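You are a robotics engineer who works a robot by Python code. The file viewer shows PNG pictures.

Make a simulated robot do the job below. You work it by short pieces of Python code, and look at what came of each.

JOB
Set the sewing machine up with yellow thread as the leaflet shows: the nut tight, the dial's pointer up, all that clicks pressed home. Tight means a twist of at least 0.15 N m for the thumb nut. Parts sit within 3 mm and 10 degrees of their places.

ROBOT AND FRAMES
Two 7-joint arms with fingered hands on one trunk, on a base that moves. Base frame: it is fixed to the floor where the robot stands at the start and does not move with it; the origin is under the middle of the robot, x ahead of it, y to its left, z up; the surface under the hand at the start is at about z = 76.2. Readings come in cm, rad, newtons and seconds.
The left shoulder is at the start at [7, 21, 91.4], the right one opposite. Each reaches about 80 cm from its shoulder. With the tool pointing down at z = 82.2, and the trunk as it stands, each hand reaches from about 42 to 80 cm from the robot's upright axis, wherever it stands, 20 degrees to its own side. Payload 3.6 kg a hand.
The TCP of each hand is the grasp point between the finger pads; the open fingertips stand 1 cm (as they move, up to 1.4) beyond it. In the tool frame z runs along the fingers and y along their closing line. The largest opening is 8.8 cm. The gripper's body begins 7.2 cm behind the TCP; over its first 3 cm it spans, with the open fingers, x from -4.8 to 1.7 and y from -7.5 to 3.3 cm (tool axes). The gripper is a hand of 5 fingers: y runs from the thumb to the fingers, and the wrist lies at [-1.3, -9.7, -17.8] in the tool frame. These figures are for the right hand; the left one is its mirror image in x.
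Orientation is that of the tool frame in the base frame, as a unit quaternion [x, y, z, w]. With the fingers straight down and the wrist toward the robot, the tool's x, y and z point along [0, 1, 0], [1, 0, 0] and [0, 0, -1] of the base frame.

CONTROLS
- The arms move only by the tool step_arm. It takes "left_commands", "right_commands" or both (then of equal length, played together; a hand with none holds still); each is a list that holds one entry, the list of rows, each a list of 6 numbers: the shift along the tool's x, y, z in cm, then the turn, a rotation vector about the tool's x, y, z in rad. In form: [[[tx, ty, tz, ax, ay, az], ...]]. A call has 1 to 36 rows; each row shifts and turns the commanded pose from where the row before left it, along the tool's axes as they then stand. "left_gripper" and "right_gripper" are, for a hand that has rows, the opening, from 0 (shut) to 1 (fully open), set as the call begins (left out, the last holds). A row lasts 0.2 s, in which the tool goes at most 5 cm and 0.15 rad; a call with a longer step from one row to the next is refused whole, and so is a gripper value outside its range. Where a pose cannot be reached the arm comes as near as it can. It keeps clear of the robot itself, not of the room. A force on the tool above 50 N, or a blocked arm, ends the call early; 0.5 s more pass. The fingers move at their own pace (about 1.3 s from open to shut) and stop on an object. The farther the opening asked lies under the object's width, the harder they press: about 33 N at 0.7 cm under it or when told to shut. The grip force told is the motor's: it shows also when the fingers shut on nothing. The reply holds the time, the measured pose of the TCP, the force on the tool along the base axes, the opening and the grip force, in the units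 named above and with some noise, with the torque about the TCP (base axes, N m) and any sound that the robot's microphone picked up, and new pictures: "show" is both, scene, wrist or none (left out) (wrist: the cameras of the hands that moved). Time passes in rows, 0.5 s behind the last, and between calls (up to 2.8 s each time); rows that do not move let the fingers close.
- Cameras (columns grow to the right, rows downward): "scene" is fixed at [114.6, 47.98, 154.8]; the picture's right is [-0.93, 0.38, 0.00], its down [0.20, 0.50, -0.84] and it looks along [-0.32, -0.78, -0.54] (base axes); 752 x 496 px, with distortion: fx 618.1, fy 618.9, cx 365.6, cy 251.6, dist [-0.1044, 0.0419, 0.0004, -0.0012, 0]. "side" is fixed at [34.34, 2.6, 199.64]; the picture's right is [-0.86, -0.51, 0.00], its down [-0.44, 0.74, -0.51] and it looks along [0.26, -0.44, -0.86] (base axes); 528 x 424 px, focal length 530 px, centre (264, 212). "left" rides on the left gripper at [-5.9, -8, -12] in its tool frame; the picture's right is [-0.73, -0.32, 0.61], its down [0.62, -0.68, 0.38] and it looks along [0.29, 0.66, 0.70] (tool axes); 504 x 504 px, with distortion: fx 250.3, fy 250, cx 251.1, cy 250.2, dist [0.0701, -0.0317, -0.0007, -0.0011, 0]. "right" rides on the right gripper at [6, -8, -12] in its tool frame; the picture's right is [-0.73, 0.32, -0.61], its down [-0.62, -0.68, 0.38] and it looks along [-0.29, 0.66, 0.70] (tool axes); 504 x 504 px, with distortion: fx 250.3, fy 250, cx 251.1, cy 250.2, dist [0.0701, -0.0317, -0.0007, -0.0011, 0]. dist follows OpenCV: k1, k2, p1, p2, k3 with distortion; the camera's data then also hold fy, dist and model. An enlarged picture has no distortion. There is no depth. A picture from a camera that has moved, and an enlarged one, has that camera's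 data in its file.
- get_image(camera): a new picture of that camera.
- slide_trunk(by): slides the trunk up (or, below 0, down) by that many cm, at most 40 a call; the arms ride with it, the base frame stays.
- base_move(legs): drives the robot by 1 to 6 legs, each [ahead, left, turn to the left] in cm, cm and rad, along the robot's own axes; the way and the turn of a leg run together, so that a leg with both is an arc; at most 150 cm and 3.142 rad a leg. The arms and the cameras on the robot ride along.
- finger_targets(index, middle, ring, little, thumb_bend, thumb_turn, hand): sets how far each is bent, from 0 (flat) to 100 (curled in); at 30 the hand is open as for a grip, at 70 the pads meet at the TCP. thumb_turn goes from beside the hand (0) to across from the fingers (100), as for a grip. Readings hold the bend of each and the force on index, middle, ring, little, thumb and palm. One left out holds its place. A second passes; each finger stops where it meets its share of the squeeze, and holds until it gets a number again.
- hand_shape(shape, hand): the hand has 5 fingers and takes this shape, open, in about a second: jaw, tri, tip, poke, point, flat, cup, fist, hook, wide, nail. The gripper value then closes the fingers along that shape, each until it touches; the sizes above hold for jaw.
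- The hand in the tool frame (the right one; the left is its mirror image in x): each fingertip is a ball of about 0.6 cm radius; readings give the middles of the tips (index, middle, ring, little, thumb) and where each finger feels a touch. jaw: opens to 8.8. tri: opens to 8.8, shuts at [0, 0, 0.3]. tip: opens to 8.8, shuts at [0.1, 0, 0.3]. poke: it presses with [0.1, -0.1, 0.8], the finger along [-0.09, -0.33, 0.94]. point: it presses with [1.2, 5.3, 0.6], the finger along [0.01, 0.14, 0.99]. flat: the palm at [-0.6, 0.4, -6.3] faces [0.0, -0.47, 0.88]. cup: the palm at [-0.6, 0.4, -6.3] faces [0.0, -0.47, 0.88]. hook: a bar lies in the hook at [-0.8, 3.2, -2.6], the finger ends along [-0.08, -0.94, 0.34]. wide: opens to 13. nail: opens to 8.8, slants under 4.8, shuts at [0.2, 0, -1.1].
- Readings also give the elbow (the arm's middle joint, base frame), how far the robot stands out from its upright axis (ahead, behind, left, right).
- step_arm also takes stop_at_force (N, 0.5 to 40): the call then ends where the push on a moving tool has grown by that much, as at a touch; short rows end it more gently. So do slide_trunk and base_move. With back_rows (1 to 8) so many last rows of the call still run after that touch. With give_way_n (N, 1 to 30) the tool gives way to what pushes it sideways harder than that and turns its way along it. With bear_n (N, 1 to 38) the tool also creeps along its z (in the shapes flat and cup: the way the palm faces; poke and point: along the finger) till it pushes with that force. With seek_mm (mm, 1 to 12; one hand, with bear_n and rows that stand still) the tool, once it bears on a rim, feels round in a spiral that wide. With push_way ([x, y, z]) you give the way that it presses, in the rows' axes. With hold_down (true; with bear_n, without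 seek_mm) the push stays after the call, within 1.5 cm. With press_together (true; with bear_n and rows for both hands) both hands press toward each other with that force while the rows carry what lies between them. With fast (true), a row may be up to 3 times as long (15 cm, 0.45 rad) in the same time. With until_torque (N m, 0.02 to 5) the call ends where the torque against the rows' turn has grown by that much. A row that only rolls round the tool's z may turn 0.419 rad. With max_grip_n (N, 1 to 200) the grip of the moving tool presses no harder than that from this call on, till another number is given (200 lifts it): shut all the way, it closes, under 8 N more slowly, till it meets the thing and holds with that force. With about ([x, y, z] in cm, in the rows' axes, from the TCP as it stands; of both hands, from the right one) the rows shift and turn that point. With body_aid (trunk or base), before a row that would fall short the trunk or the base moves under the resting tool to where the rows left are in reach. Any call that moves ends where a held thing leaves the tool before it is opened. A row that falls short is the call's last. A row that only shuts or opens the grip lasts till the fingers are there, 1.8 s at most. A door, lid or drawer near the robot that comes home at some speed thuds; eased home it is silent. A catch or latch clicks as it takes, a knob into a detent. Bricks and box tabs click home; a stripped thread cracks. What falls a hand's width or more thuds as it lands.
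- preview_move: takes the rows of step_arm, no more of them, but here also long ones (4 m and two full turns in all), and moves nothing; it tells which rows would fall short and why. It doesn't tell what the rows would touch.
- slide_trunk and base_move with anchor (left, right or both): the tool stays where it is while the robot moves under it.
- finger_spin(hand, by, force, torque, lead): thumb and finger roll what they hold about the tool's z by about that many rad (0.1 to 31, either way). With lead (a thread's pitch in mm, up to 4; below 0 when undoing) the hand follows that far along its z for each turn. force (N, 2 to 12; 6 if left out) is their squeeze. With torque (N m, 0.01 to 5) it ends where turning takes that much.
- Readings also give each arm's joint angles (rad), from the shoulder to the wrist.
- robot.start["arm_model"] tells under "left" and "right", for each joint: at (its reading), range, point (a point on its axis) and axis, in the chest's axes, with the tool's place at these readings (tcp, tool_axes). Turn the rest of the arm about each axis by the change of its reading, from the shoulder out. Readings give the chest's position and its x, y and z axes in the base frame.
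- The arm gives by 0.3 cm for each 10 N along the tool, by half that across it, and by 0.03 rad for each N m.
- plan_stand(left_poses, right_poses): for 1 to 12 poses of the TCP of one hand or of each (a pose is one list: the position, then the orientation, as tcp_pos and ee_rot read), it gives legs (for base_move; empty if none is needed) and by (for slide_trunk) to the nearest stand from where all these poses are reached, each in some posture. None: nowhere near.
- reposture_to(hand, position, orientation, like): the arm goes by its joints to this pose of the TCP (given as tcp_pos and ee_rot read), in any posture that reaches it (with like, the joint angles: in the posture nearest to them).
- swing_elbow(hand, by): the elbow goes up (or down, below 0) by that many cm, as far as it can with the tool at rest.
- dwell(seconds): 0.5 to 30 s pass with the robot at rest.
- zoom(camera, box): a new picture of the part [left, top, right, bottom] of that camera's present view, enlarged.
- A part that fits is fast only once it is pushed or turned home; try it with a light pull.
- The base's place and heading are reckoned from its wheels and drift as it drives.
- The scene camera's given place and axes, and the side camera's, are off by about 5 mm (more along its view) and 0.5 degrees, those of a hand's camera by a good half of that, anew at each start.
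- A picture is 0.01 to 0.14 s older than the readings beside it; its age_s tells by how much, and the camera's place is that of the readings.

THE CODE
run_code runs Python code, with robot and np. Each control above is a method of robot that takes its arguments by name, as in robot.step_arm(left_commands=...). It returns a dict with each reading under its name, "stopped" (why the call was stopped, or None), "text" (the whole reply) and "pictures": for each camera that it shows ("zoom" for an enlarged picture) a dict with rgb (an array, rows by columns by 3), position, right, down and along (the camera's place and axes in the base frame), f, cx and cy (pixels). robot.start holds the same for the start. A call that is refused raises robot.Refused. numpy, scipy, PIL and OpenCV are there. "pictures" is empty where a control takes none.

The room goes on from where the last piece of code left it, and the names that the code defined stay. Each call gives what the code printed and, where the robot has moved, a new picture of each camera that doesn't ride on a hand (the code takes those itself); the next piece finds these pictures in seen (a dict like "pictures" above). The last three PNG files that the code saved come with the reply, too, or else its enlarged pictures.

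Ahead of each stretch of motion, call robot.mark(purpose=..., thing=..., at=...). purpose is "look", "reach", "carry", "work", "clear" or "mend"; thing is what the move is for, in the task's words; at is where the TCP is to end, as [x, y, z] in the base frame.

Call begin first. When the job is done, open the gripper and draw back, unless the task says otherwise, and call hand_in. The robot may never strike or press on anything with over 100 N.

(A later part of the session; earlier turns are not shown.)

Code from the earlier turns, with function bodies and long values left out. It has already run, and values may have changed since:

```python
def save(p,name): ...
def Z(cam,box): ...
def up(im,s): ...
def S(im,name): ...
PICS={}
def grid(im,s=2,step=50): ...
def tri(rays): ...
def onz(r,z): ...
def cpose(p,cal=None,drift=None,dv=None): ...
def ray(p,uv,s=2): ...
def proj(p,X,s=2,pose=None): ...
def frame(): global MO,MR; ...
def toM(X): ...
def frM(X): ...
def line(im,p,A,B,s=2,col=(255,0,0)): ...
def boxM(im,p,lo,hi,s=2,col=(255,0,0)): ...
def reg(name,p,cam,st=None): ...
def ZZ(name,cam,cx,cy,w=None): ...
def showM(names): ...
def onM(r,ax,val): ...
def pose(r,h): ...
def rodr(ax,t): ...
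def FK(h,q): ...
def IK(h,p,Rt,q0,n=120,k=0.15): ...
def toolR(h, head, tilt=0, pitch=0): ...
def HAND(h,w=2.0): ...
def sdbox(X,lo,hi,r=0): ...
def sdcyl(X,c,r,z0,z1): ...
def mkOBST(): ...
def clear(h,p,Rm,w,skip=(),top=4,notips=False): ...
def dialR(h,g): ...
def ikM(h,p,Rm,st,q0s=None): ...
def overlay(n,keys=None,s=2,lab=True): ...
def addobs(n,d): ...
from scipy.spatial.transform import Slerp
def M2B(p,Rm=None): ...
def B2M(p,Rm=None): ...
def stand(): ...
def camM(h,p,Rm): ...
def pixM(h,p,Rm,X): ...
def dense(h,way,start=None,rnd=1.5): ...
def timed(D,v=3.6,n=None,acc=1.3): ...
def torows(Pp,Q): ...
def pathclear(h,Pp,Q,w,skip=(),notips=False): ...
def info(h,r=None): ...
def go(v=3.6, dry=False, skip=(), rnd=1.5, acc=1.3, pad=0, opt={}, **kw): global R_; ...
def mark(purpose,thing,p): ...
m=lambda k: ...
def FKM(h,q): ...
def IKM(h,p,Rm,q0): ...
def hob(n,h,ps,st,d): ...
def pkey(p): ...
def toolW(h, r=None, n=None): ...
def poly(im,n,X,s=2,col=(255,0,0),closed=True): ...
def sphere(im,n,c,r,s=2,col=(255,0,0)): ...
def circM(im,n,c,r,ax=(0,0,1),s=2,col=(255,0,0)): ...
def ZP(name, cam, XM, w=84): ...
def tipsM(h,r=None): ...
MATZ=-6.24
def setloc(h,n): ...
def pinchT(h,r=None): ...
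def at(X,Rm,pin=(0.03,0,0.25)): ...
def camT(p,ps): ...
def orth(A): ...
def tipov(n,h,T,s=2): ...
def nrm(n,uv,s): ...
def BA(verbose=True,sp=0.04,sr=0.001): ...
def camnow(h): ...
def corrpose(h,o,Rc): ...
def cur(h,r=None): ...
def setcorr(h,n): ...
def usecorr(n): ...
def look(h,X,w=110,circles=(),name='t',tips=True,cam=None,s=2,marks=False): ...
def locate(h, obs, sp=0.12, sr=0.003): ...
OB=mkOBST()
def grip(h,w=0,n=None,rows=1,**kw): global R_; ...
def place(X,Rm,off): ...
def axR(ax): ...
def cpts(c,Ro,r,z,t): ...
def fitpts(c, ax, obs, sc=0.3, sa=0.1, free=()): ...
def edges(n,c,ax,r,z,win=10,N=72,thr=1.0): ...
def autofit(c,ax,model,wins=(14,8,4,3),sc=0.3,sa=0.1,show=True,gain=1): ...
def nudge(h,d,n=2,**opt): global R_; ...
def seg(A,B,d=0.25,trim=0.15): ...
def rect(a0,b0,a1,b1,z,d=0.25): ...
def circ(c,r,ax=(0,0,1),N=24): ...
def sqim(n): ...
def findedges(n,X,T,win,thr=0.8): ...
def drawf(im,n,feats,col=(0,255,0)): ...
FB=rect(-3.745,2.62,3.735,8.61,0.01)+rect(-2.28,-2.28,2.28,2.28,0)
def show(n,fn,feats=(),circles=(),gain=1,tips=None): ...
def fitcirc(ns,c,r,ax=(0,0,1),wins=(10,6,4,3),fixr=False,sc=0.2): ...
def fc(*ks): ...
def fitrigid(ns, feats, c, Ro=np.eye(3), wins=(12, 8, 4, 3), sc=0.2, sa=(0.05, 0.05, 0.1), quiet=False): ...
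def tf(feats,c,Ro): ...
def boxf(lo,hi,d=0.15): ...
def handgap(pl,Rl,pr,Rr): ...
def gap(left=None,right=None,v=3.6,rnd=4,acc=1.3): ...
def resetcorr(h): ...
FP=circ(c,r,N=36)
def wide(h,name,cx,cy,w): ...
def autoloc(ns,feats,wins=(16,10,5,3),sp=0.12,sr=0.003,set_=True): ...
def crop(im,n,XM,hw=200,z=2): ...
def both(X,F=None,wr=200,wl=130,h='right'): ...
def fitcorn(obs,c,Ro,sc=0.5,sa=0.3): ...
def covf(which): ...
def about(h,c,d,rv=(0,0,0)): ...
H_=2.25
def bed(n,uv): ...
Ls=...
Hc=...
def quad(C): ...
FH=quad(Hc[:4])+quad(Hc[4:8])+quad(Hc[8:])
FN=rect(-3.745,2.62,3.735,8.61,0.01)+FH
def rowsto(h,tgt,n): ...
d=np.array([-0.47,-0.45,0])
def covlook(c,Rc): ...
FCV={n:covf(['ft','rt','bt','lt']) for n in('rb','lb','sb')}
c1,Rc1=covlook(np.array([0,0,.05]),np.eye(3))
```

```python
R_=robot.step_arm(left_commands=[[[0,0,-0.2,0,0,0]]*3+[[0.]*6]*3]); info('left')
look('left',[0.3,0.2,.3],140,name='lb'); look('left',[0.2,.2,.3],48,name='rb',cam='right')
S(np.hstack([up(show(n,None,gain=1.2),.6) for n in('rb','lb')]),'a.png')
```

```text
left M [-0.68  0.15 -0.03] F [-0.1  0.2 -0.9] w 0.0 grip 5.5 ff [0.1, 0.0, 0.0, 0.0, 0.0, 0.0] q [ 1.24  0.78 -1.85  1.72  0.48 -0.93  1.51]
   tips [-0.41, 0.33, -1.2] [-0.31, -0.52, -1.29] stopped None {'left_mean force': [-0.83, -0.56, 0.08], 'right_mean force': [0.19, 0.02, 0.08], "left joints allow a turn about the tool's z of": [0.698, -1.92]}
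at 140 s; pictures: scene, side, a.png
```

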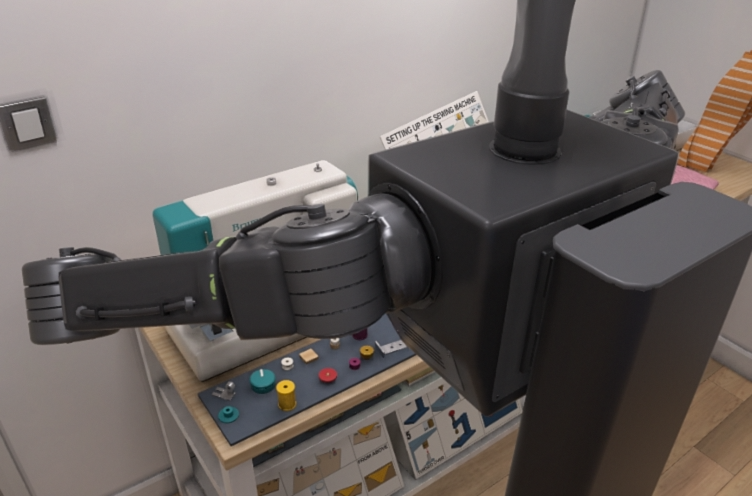

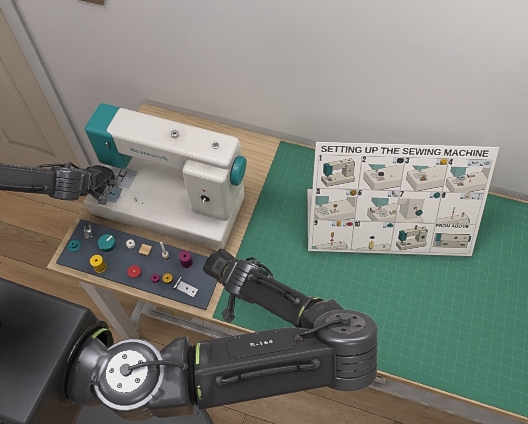

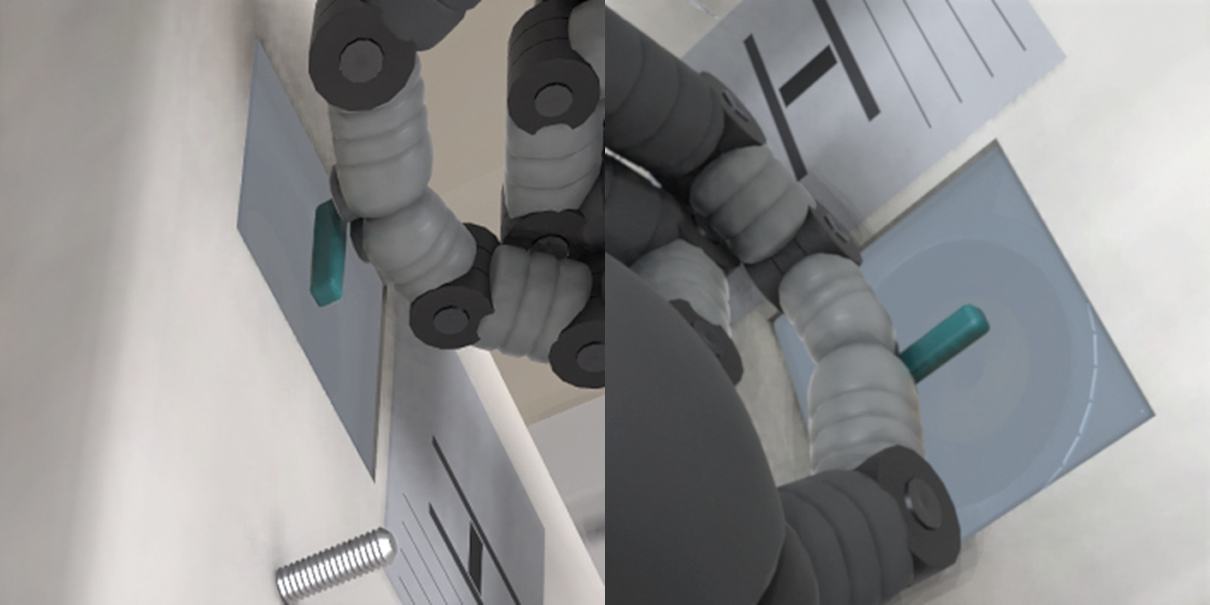

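```python
pn=m('nut'); print(pn)
OB['rib']=('b',[-1,-.2,0],[1,.2,.37],0); OB['block']=('b',[12,-10.8,MATZ],[14.5,-8.3,-5.3],0)
Rn_=toolR('left',72,0,0); p,Rm=cur('left')
way=[(p+[0,-1,2.5],Rm),([4,-8,5],toolR('left',88,0)),([14,-15,4.5],toolR('left',78,0)),(pn+[0,0,5.5],Rn_)]
go(left=way,rnd=3,dry=True); print(gap(way,None),clear('left',pn+[0,0,5.5],Rn_,8.8),clear('left',pn+[0,0,-.2],Rn_,3.6,skip=['nut']))
mark('reach','thumb nut',pn)
go(left=way,rnd=3)
R_=robot.hand_shape(shape='tip',hand='left')
go(left=[(pn+[0,0,1.6],Rn_)],lw=3.5,v=1,acc=0.6)
F3=fc('pbob','pspool','felt')+FP
wide('left','lw',330,290,320); autoloc('lw',F3,wins=(20,12,8,4,3),sp=.15)
look('left',pn,150,name='la'); look('left',pn,130,name='ra',cam='right'); autoloc('ra',F3,wins=(20,12,8,4,3))
print(tipsM('left'))
S(np.hstack([up(show(n,None,F3,[(pn,1.25),(pn,.3)],tips='left'),.75) for n in('lw','ra')]),'a.png')
```

```text
[ 21.91742102 -15.88964191  -4.36168508]
left 12 rows [(-0.9, 'bed', 'idist', 0), (-0.35, 'rib', 'tdist', 0), (0.28, 'head', 'mprox', 0)]
every row is in reach
left fingertips at the last pose, as now bent (base frame): [[81.3, -30.5, 85.2], [82.5, -30.1, 89.1], [83.9, -30.0, 89.6], [84.9, -30.1, 90.0], [81.6, -29.6, 85.3]]
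(8.8, 'iprox', 'iprox', 12) [(2.24, 'pspool', 'idist'), (3.1, 'pin', 'rprox'), (5.8, 'nut', 'idist'), (5.91, 'fence', 'idist')] [(0.81, 'table', 'idist'), (0.99, 'pspool', 'iprox'), (1.11, 'fence', 'idist'), (1.22, 'pbob', 'tdist')]
left M [-0.69  0.14  0.  ] F [-0.   0.3  0.2] w 0.0 grip 5.8 ff [0.0, 0.0, 0.0, 0.0, 0.0, 0.0] q [ 1.24  0.78 -1.85  1.72  0.49 -0.93  1.5 ]
   tips [-0.37, 0.32, -1.1] [-0.2, -0.59, -1.18] stopped stopped in row 1 (left hand): the held thing left the tool; the commanded pose is now the measured one {"left joints allow a turn about the tool's z of": [0.698, -1.92], 'stopped in row 1 (left hand)': 'the held thing left the tool; the commanded pose is now the measured one'}
left M [ 21.91 -16.06  -2.78] F [ 0.7 -0.5 -0.4] w 3.58 grip 0.1 ff [0.0, 0.1, 0.0, 0.0, 0.1, 0.0] q [ 1.04  0.29 -1.91  1.88  0.25 -1.31  1.65]
   tips [0.06, 2.26, 0.32] [-0.02, -2.42, 0.21] stopped None {"left joints allow a turn about the tool's z of": [1.396, -0.175]}
left located: inliers 38 / 50 of 180; corr left tcp shift [-0.187  0.066  0.278] total [-0.17  0.18  0.22] [0.09 0.11 0.02]
right located: inliers 49 / 61 of 180; corr right tcp shift [-0.076  0.084  0.105] total [-0.07  0.09  0.09] [ 0.11  0.06 -0.02]
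(array([ 22.3591965 , -13.82126381,  -2.83268244]), array([ 21.00451033, -18.30129499,  -2.71002033]))
at 156 s; pictures: scene, side, a.png
```

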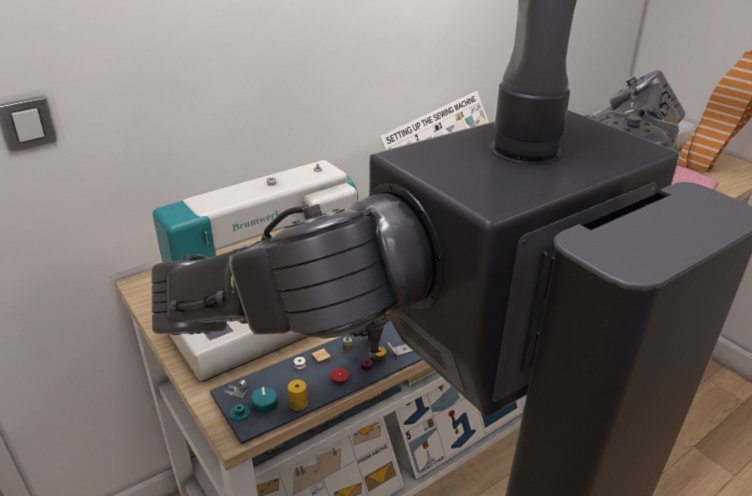

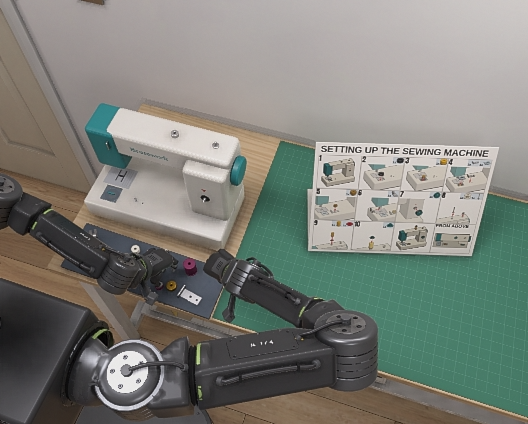

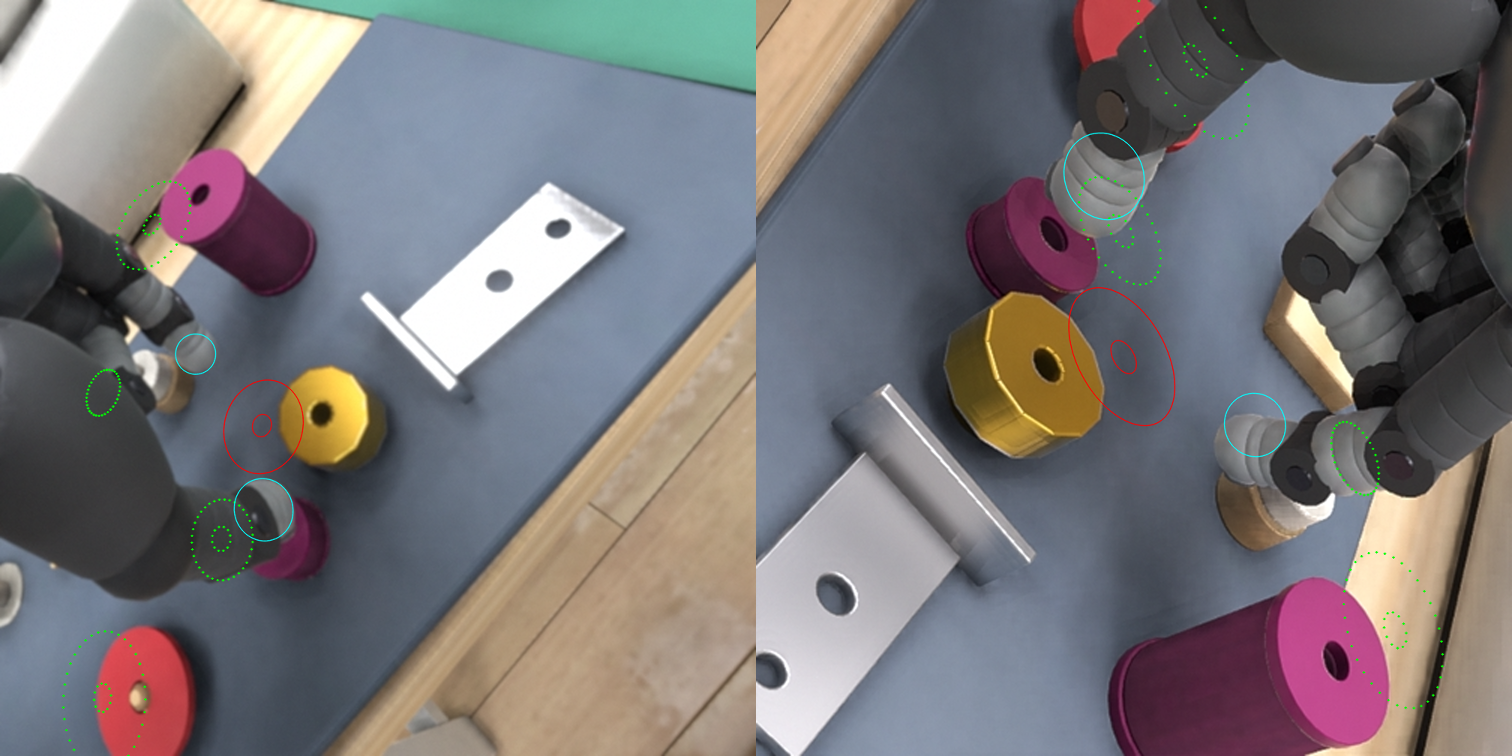

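```python
S(up(ZZ('scB','scene',300,360,270)['rgb'],2),'a.png'); S(up(ZZ('sdB','side',145,235,190)['rgb'],2.4),'b.png')
wide('right','rw',240,150,260); S(show('rw',None),'c.png')
```

```text
at 160 s; pictures: a.png, b.png, c.png
```

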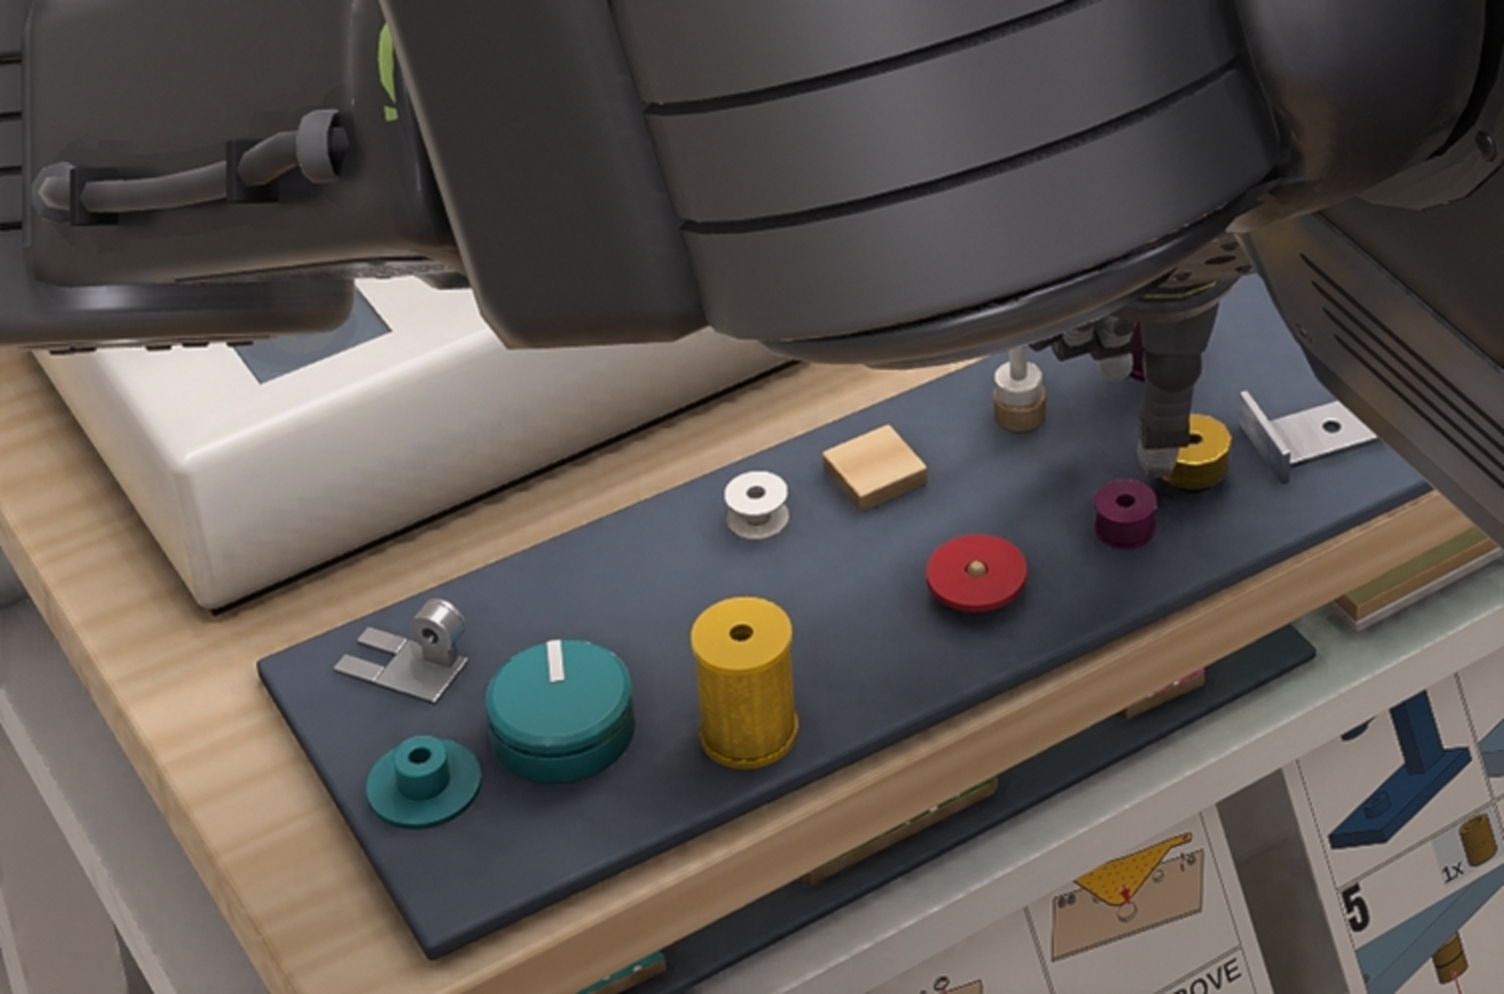

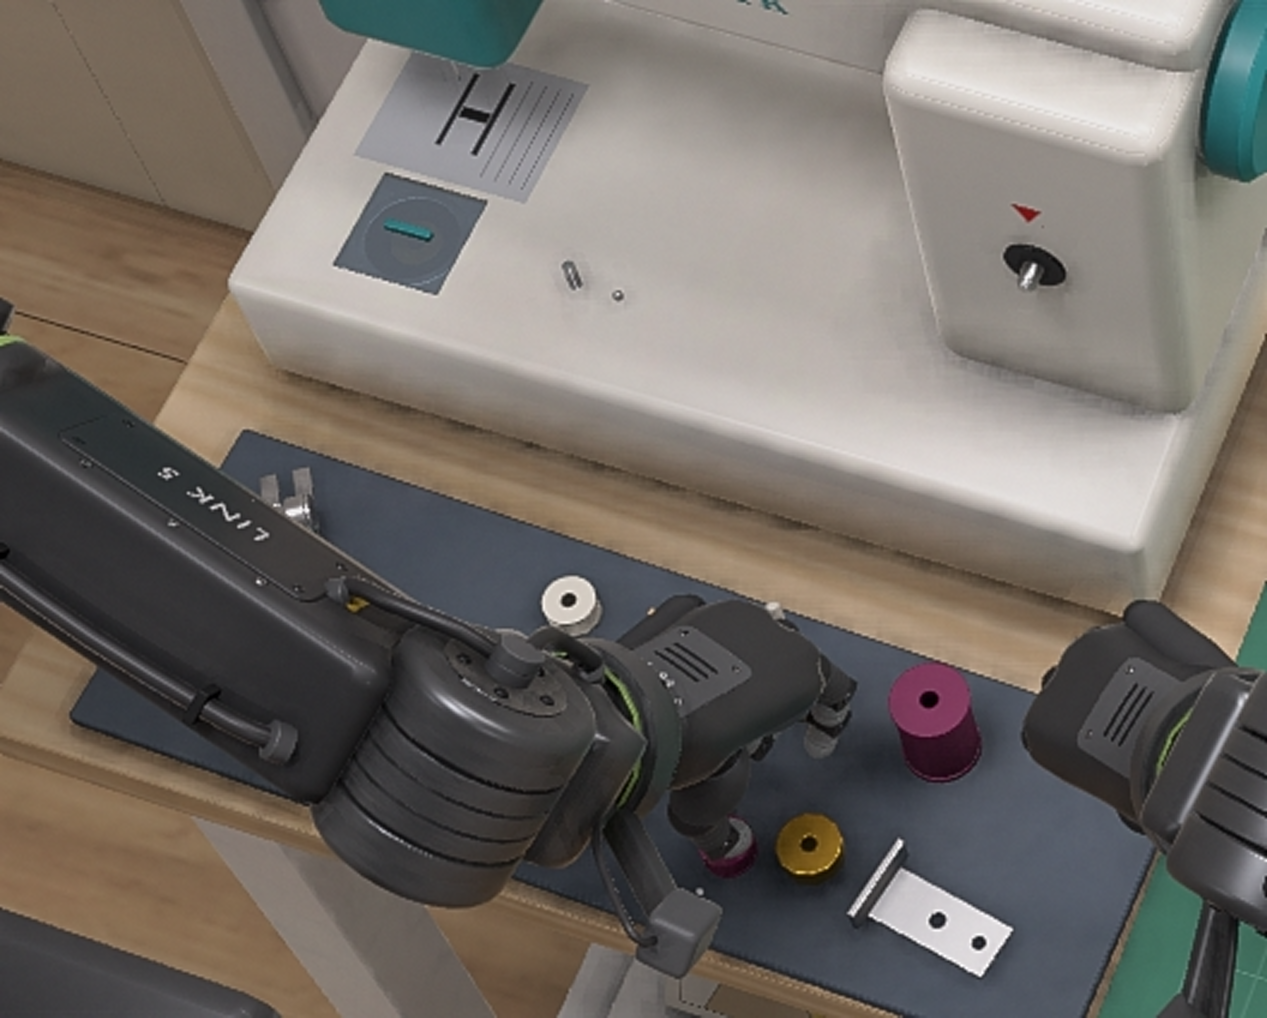

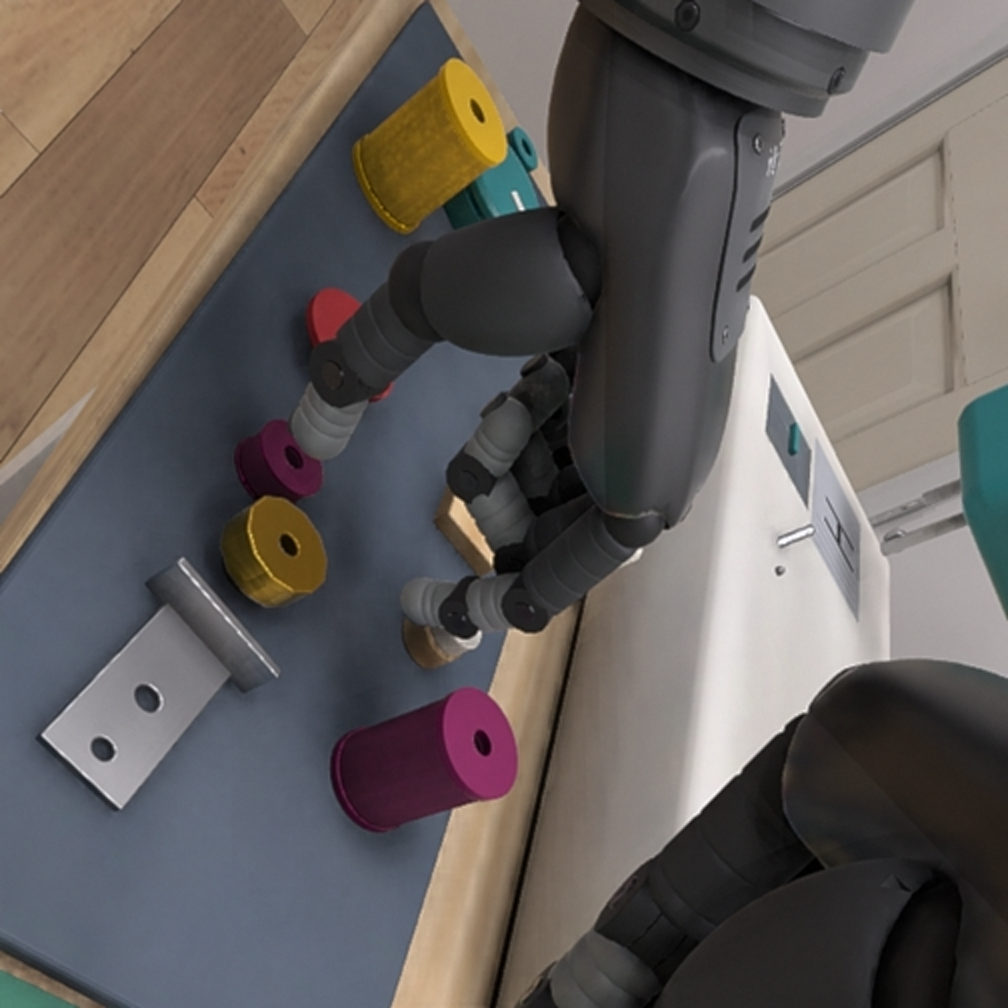

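```python
import inspect
_go=go
class Halt(Exception): pass
def go(allow=False,**kw):
    r=_go(**kw)
    if r is not None and r['stopped'] and not allow: raise Halt(r['stopped'])
    return r
resetcorr('left'); resetcorr('right')
print(R_['text'][:2500])
def full(name,cam):
    W,H=(752,496) if cam=='scene' else ((528,424) if cam=='side' else (504,504))
    return ZZ(name,cam,W/2,H/2,W)
full('lw','left'); full('rw','right'); full('sdW','side')
S(up(PICS['lw']['rgb'],2),'a.png'); S(up(PICS['rw']['rgb'],2),'b.png'); S(up(PICS['sdW']['rgb'],2),'c.png')
print(PICS['lw']['rgb'].shape, PICS['sdW']['rgb'].shape)
```

```text
clock: 152.8
left_tcp_pos: [81.53, -29.91, 80.24]
left_ee_rot: [0.999, -0.042, 0.002, -0.002]
left_wrist_force: [-0.8, 0.3, -0.4]
left_moment: [0.0, -0.01, 0.01]
left_width: 3.58
left_finger_force: 0.1
left_shape: tip
left_bend: [54.0, 93.0, 95.0, 96.0, 53.0, 100.0]
left_finger forces: [0.0, 0.1, 0.0, 0.0, 0.1, 0.0]
left_fingertips: [[0.06, 2.26, 0.32], [0.71, -0.29, -3.98], [2.06, -0.58, -4.7], [3.01, -0.63, -5.22], [-0.02, -2.42, 0.21]]
left_joint angles: [1.04, 0.29, -1.908, 1.885, 0.248, -1.314, 1.653]
left_elbow: [111.4, -17.67, 106.96]
right_tcp_pos: [67.45, -35.16, 86.98]
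right_ee_rot: [0.712, 0.684, -0.113, 0.108]
right_wrist_force: [-0.6, 0.0, -0.1]
right_moment: [0.02, 0.0, -0.02]
right_width: 0.01
right_finger_force: 15.2
right_shape: tip
right_bend: [71.0, 93.0, 95.0, 96.0, 70.0, 100.0]
right_finger forces: [0.0, 0.0, 0.0, 0.1, 0.0, 0.0]
right_fingertips: [[0.17, -0.15, 0.24], [-0.63, -0.28, -4.08], [-2.02, -0.65, -4.69], [-3.09, -0.68, -5.26], [-0.4, 0.07, 0.06]]
right_joint angles: [1.574, 1.148, -2.288, 2.159, 0.682, -0.328, 0.087]
right_elbow: [35.53, -22.55, 121.36]
left joints allow a turn about the tool's z of: [1.396, -0.175]
trunk travel left (down, up): [-76.9, 17.1]
robot x, y, heading: [78.15, 8.6, -1.365]
stands out: [44.3, 26.7, 33.2, 55.7]
chest position: [77.92, 8.27, 123.3]
chest axes: [[0.2075, -0.9782, -0.0024], [0.9782, 0.2075, 0.0011], [-0.0006, -0.0026, 1.0]]
(504, 504, 3) (424, 528, 3)
at 164 s; pictures: a.png, b.png, c.png
```

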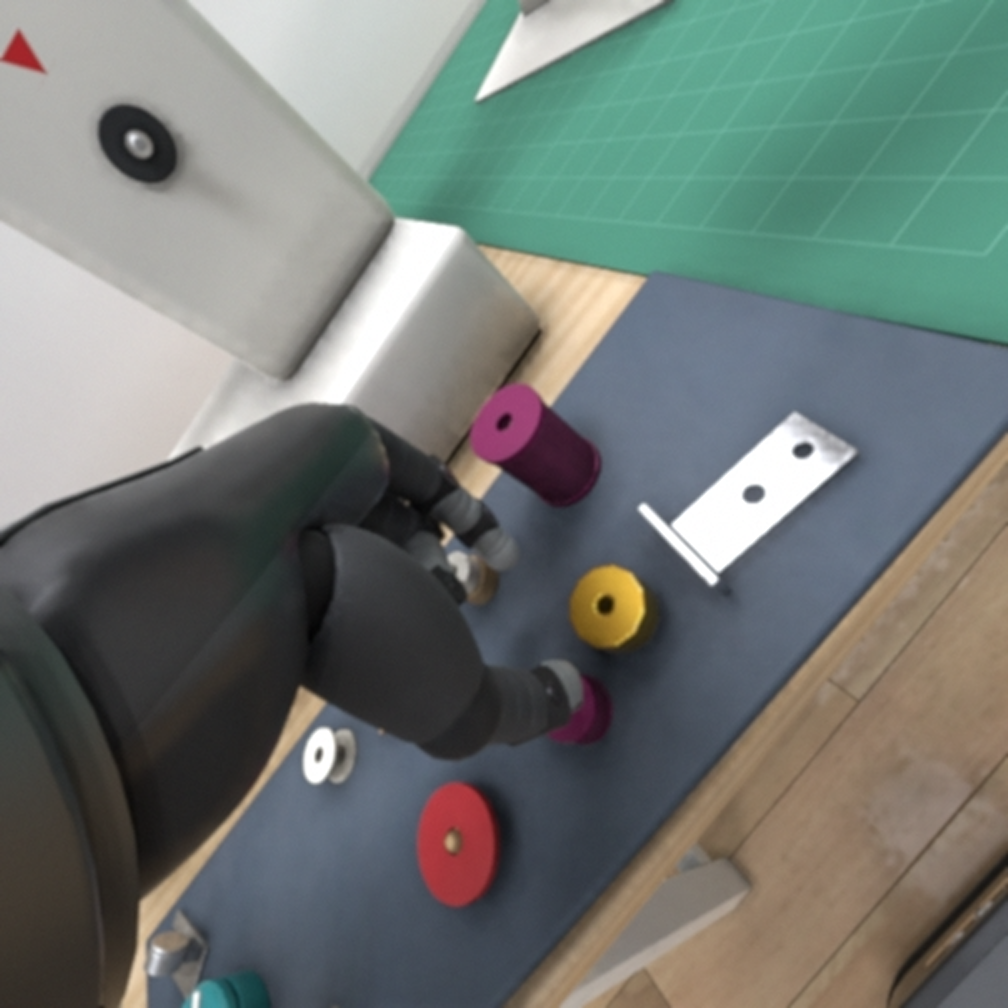

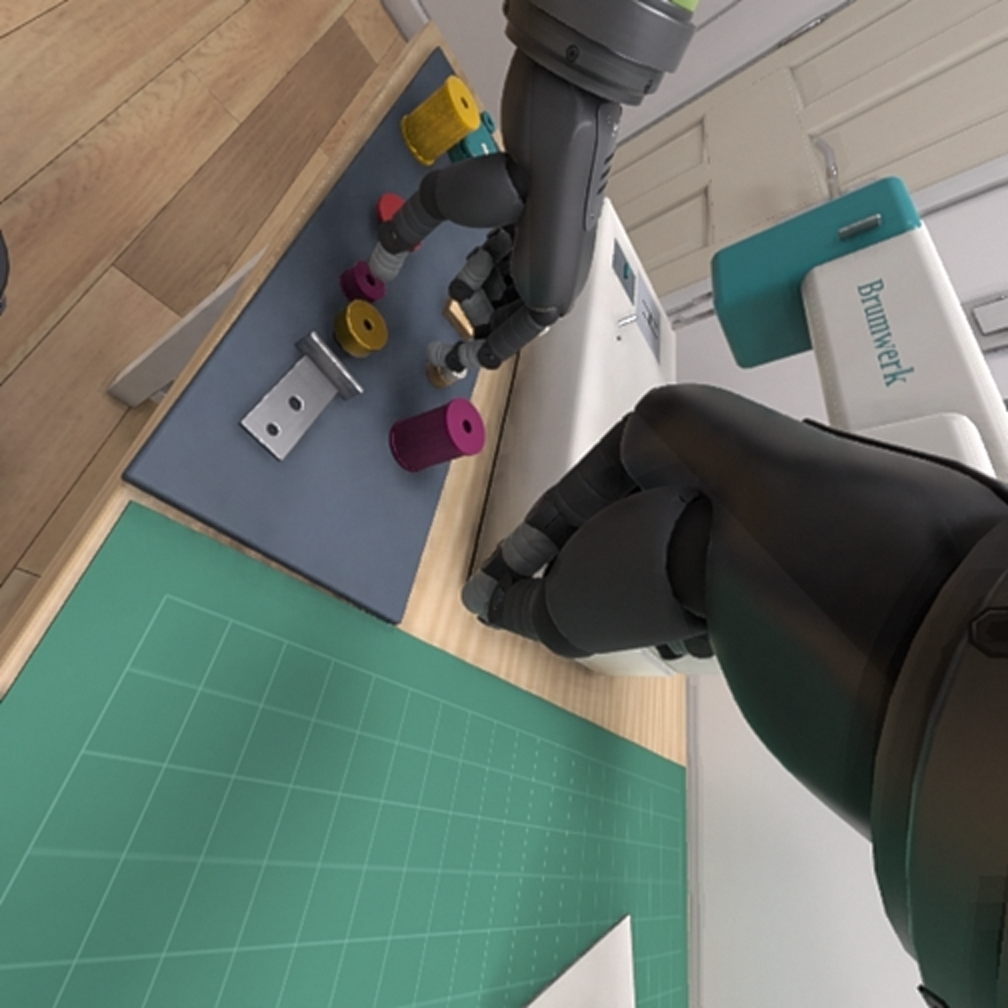

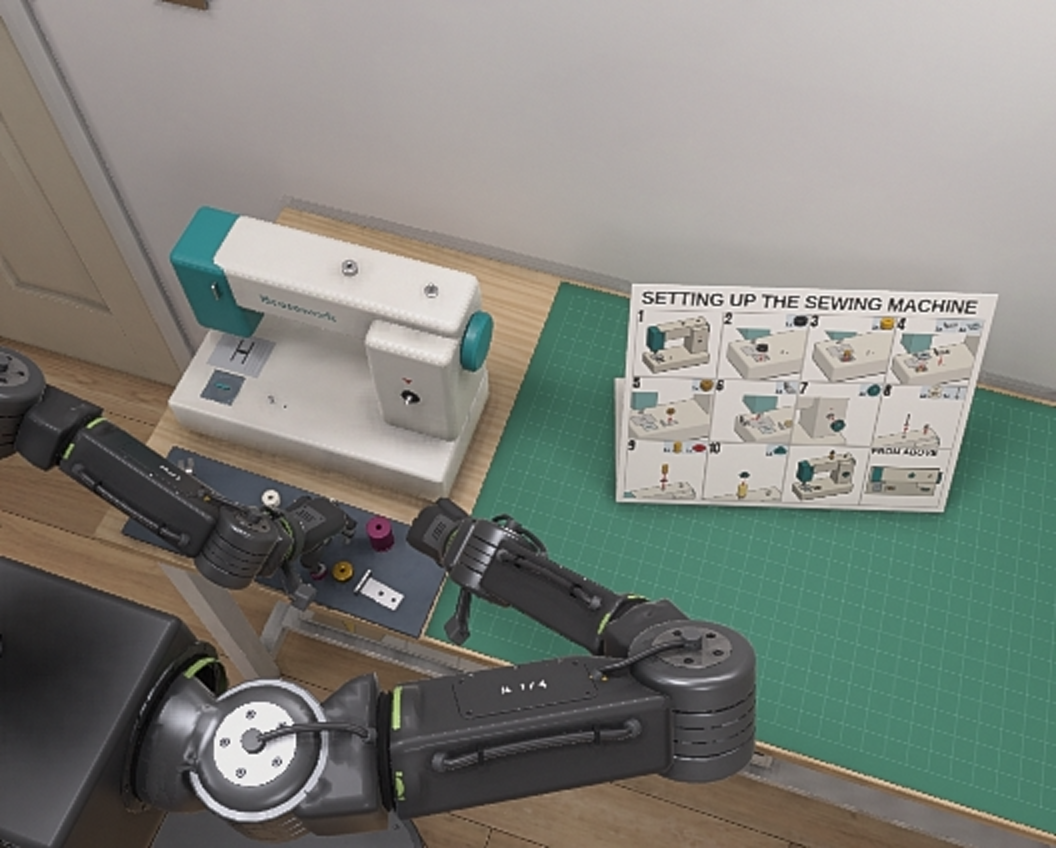

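```python
ZZ('t','right',228,168,90); show('t','a.png',gain=1.7)
ZZ('t2','left',230,275,90); show('t2','b.png',gain=1.7)
ZP('sdA','side',np.array([8,2,0.]),130); show('sdA','c.png',feats=FB)
```

```text
at 168 s; pictures: a.png, b.png, c.png
```

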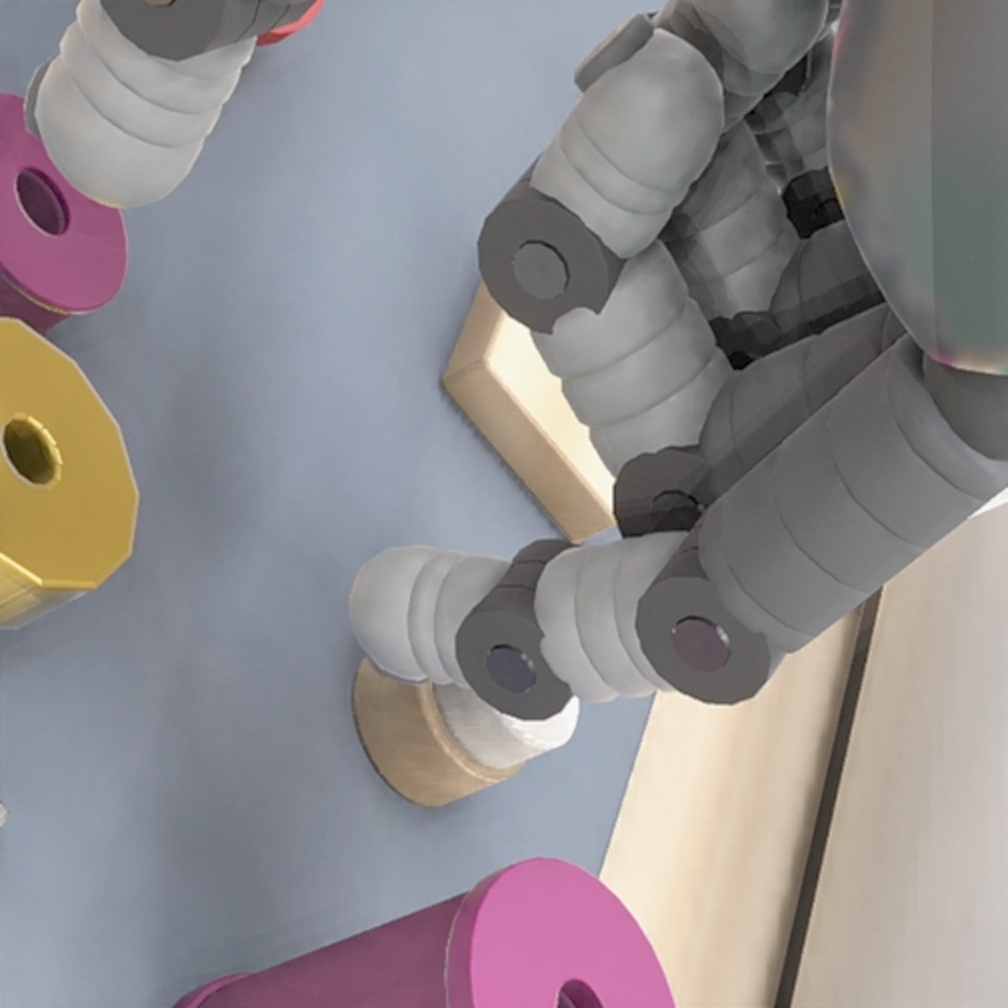

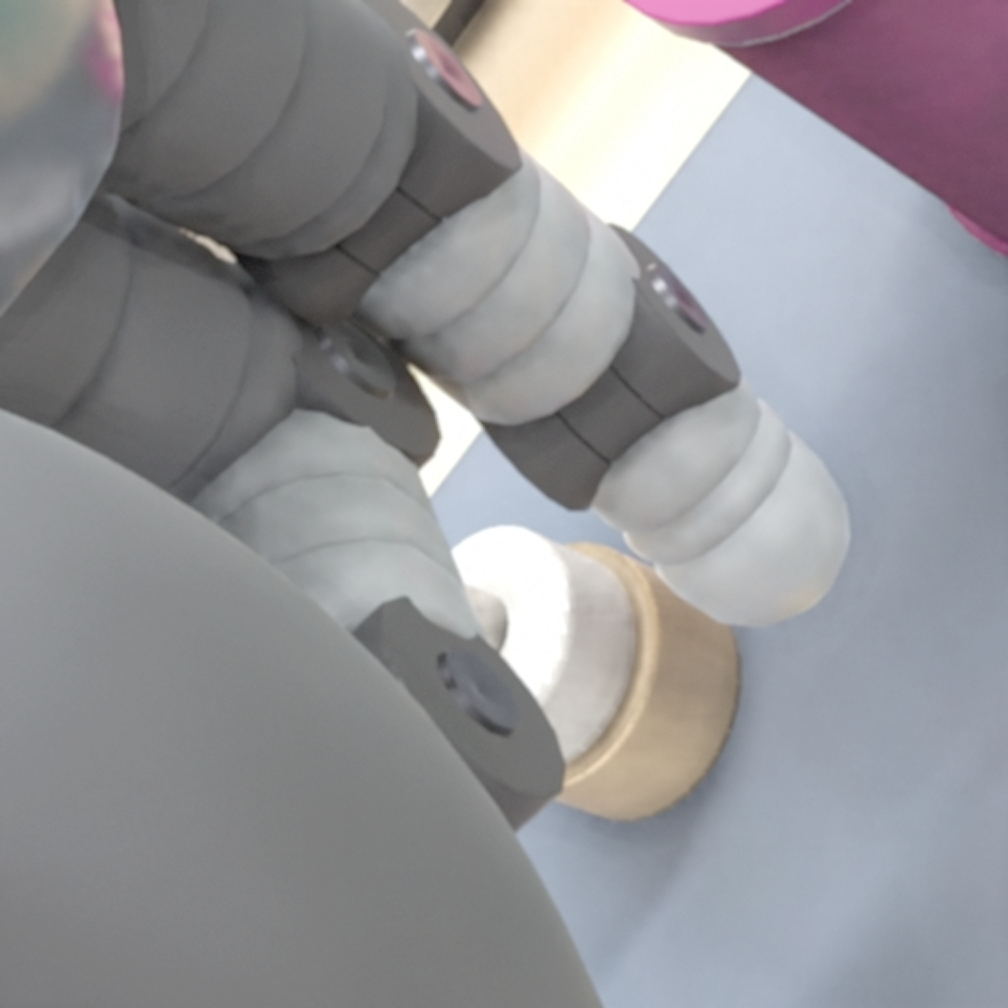

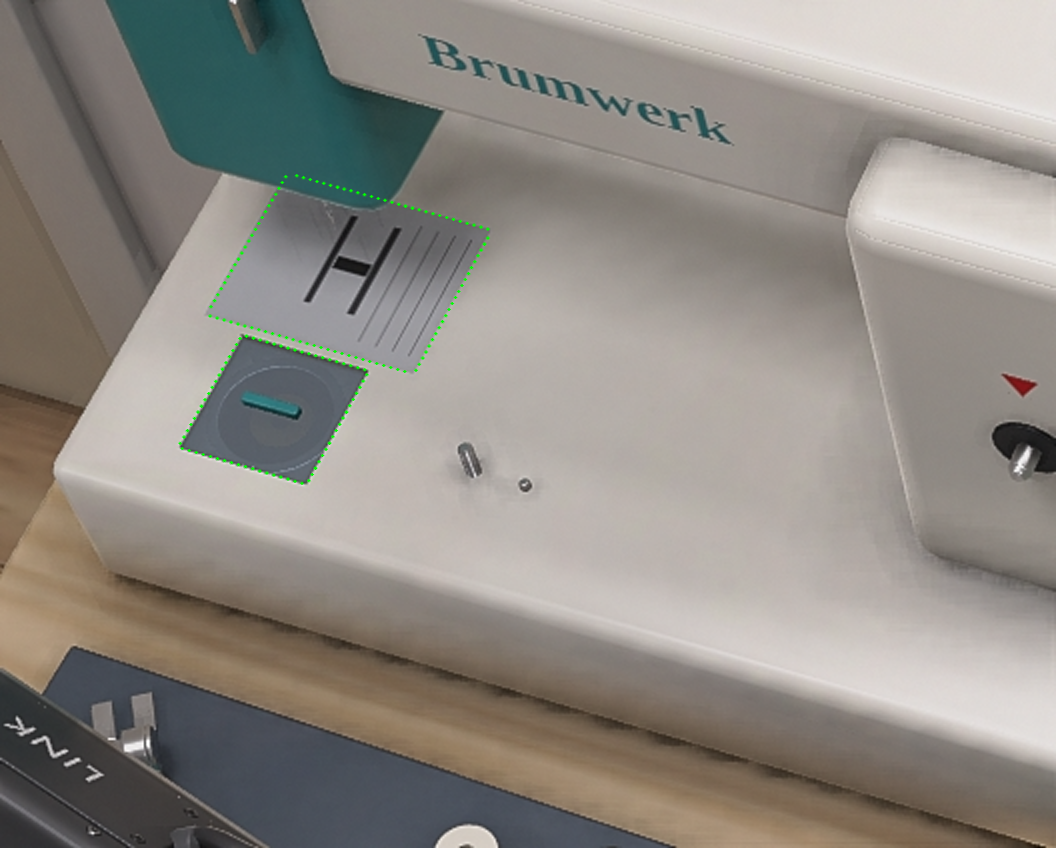

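```python
for k,uv,z in [('nut',(605,605),-4.36),('pspool',(504,421),-1.98),('felt',(455,843),-5.07),('wbob',(319,754),-5.02),('h1',(754,493),-5.92),('h2',(803,450),-5.92)]:
    print(k,'left',onM(ray('lw',uv),2,z).round(2))
for k,uv,z in [('nut',(368,324),-4.36),('pspool',(467,427),-1.98),('pbob',(367,283),-5.02),('yspool',(464,102),-1.96),('h1',(296,403),-5.92),('h2',(272,429),-5.92)]:
    print(k,'right',onM(ray('rw',uv),2,z).round(2))
ZP('sdB','side',np.array([24,-14,-5.]),88); show('sdB','a.png')
ZP('la','left',np.array([26,-16.5,-5.]),130); show('la','b.png')
ZP('ra','right',np.array([26,-16.5,-5.]),100); show('ra','c.png')
```

```text
nut left [ 23.43 -17.42  -4.36]
pspool left [ 26.19 -11.5   -1.98]
felt left [ 14.53 -17.9   -5.07]
wbob left [ 10.5  -10.72  -5.02]
h1 left [ 28.73 -18.2   -5.92]
h2 left [ 30.49 -18.56  -5.92]
nut right [ 23.58 -17.24  -4.36]
pspool right [ 26.36 -11.34  -1.98]
pbob right [ 20.77 -17.9   -5.02]
yspool right [  5.86 -18.66  -1.96]
h1 right [ 28.83 -18.03  -5.92]
h2 right [ 30.63 -18.43  -5.92]
at 172 s; pictures: a.png, b.png, c.png
```

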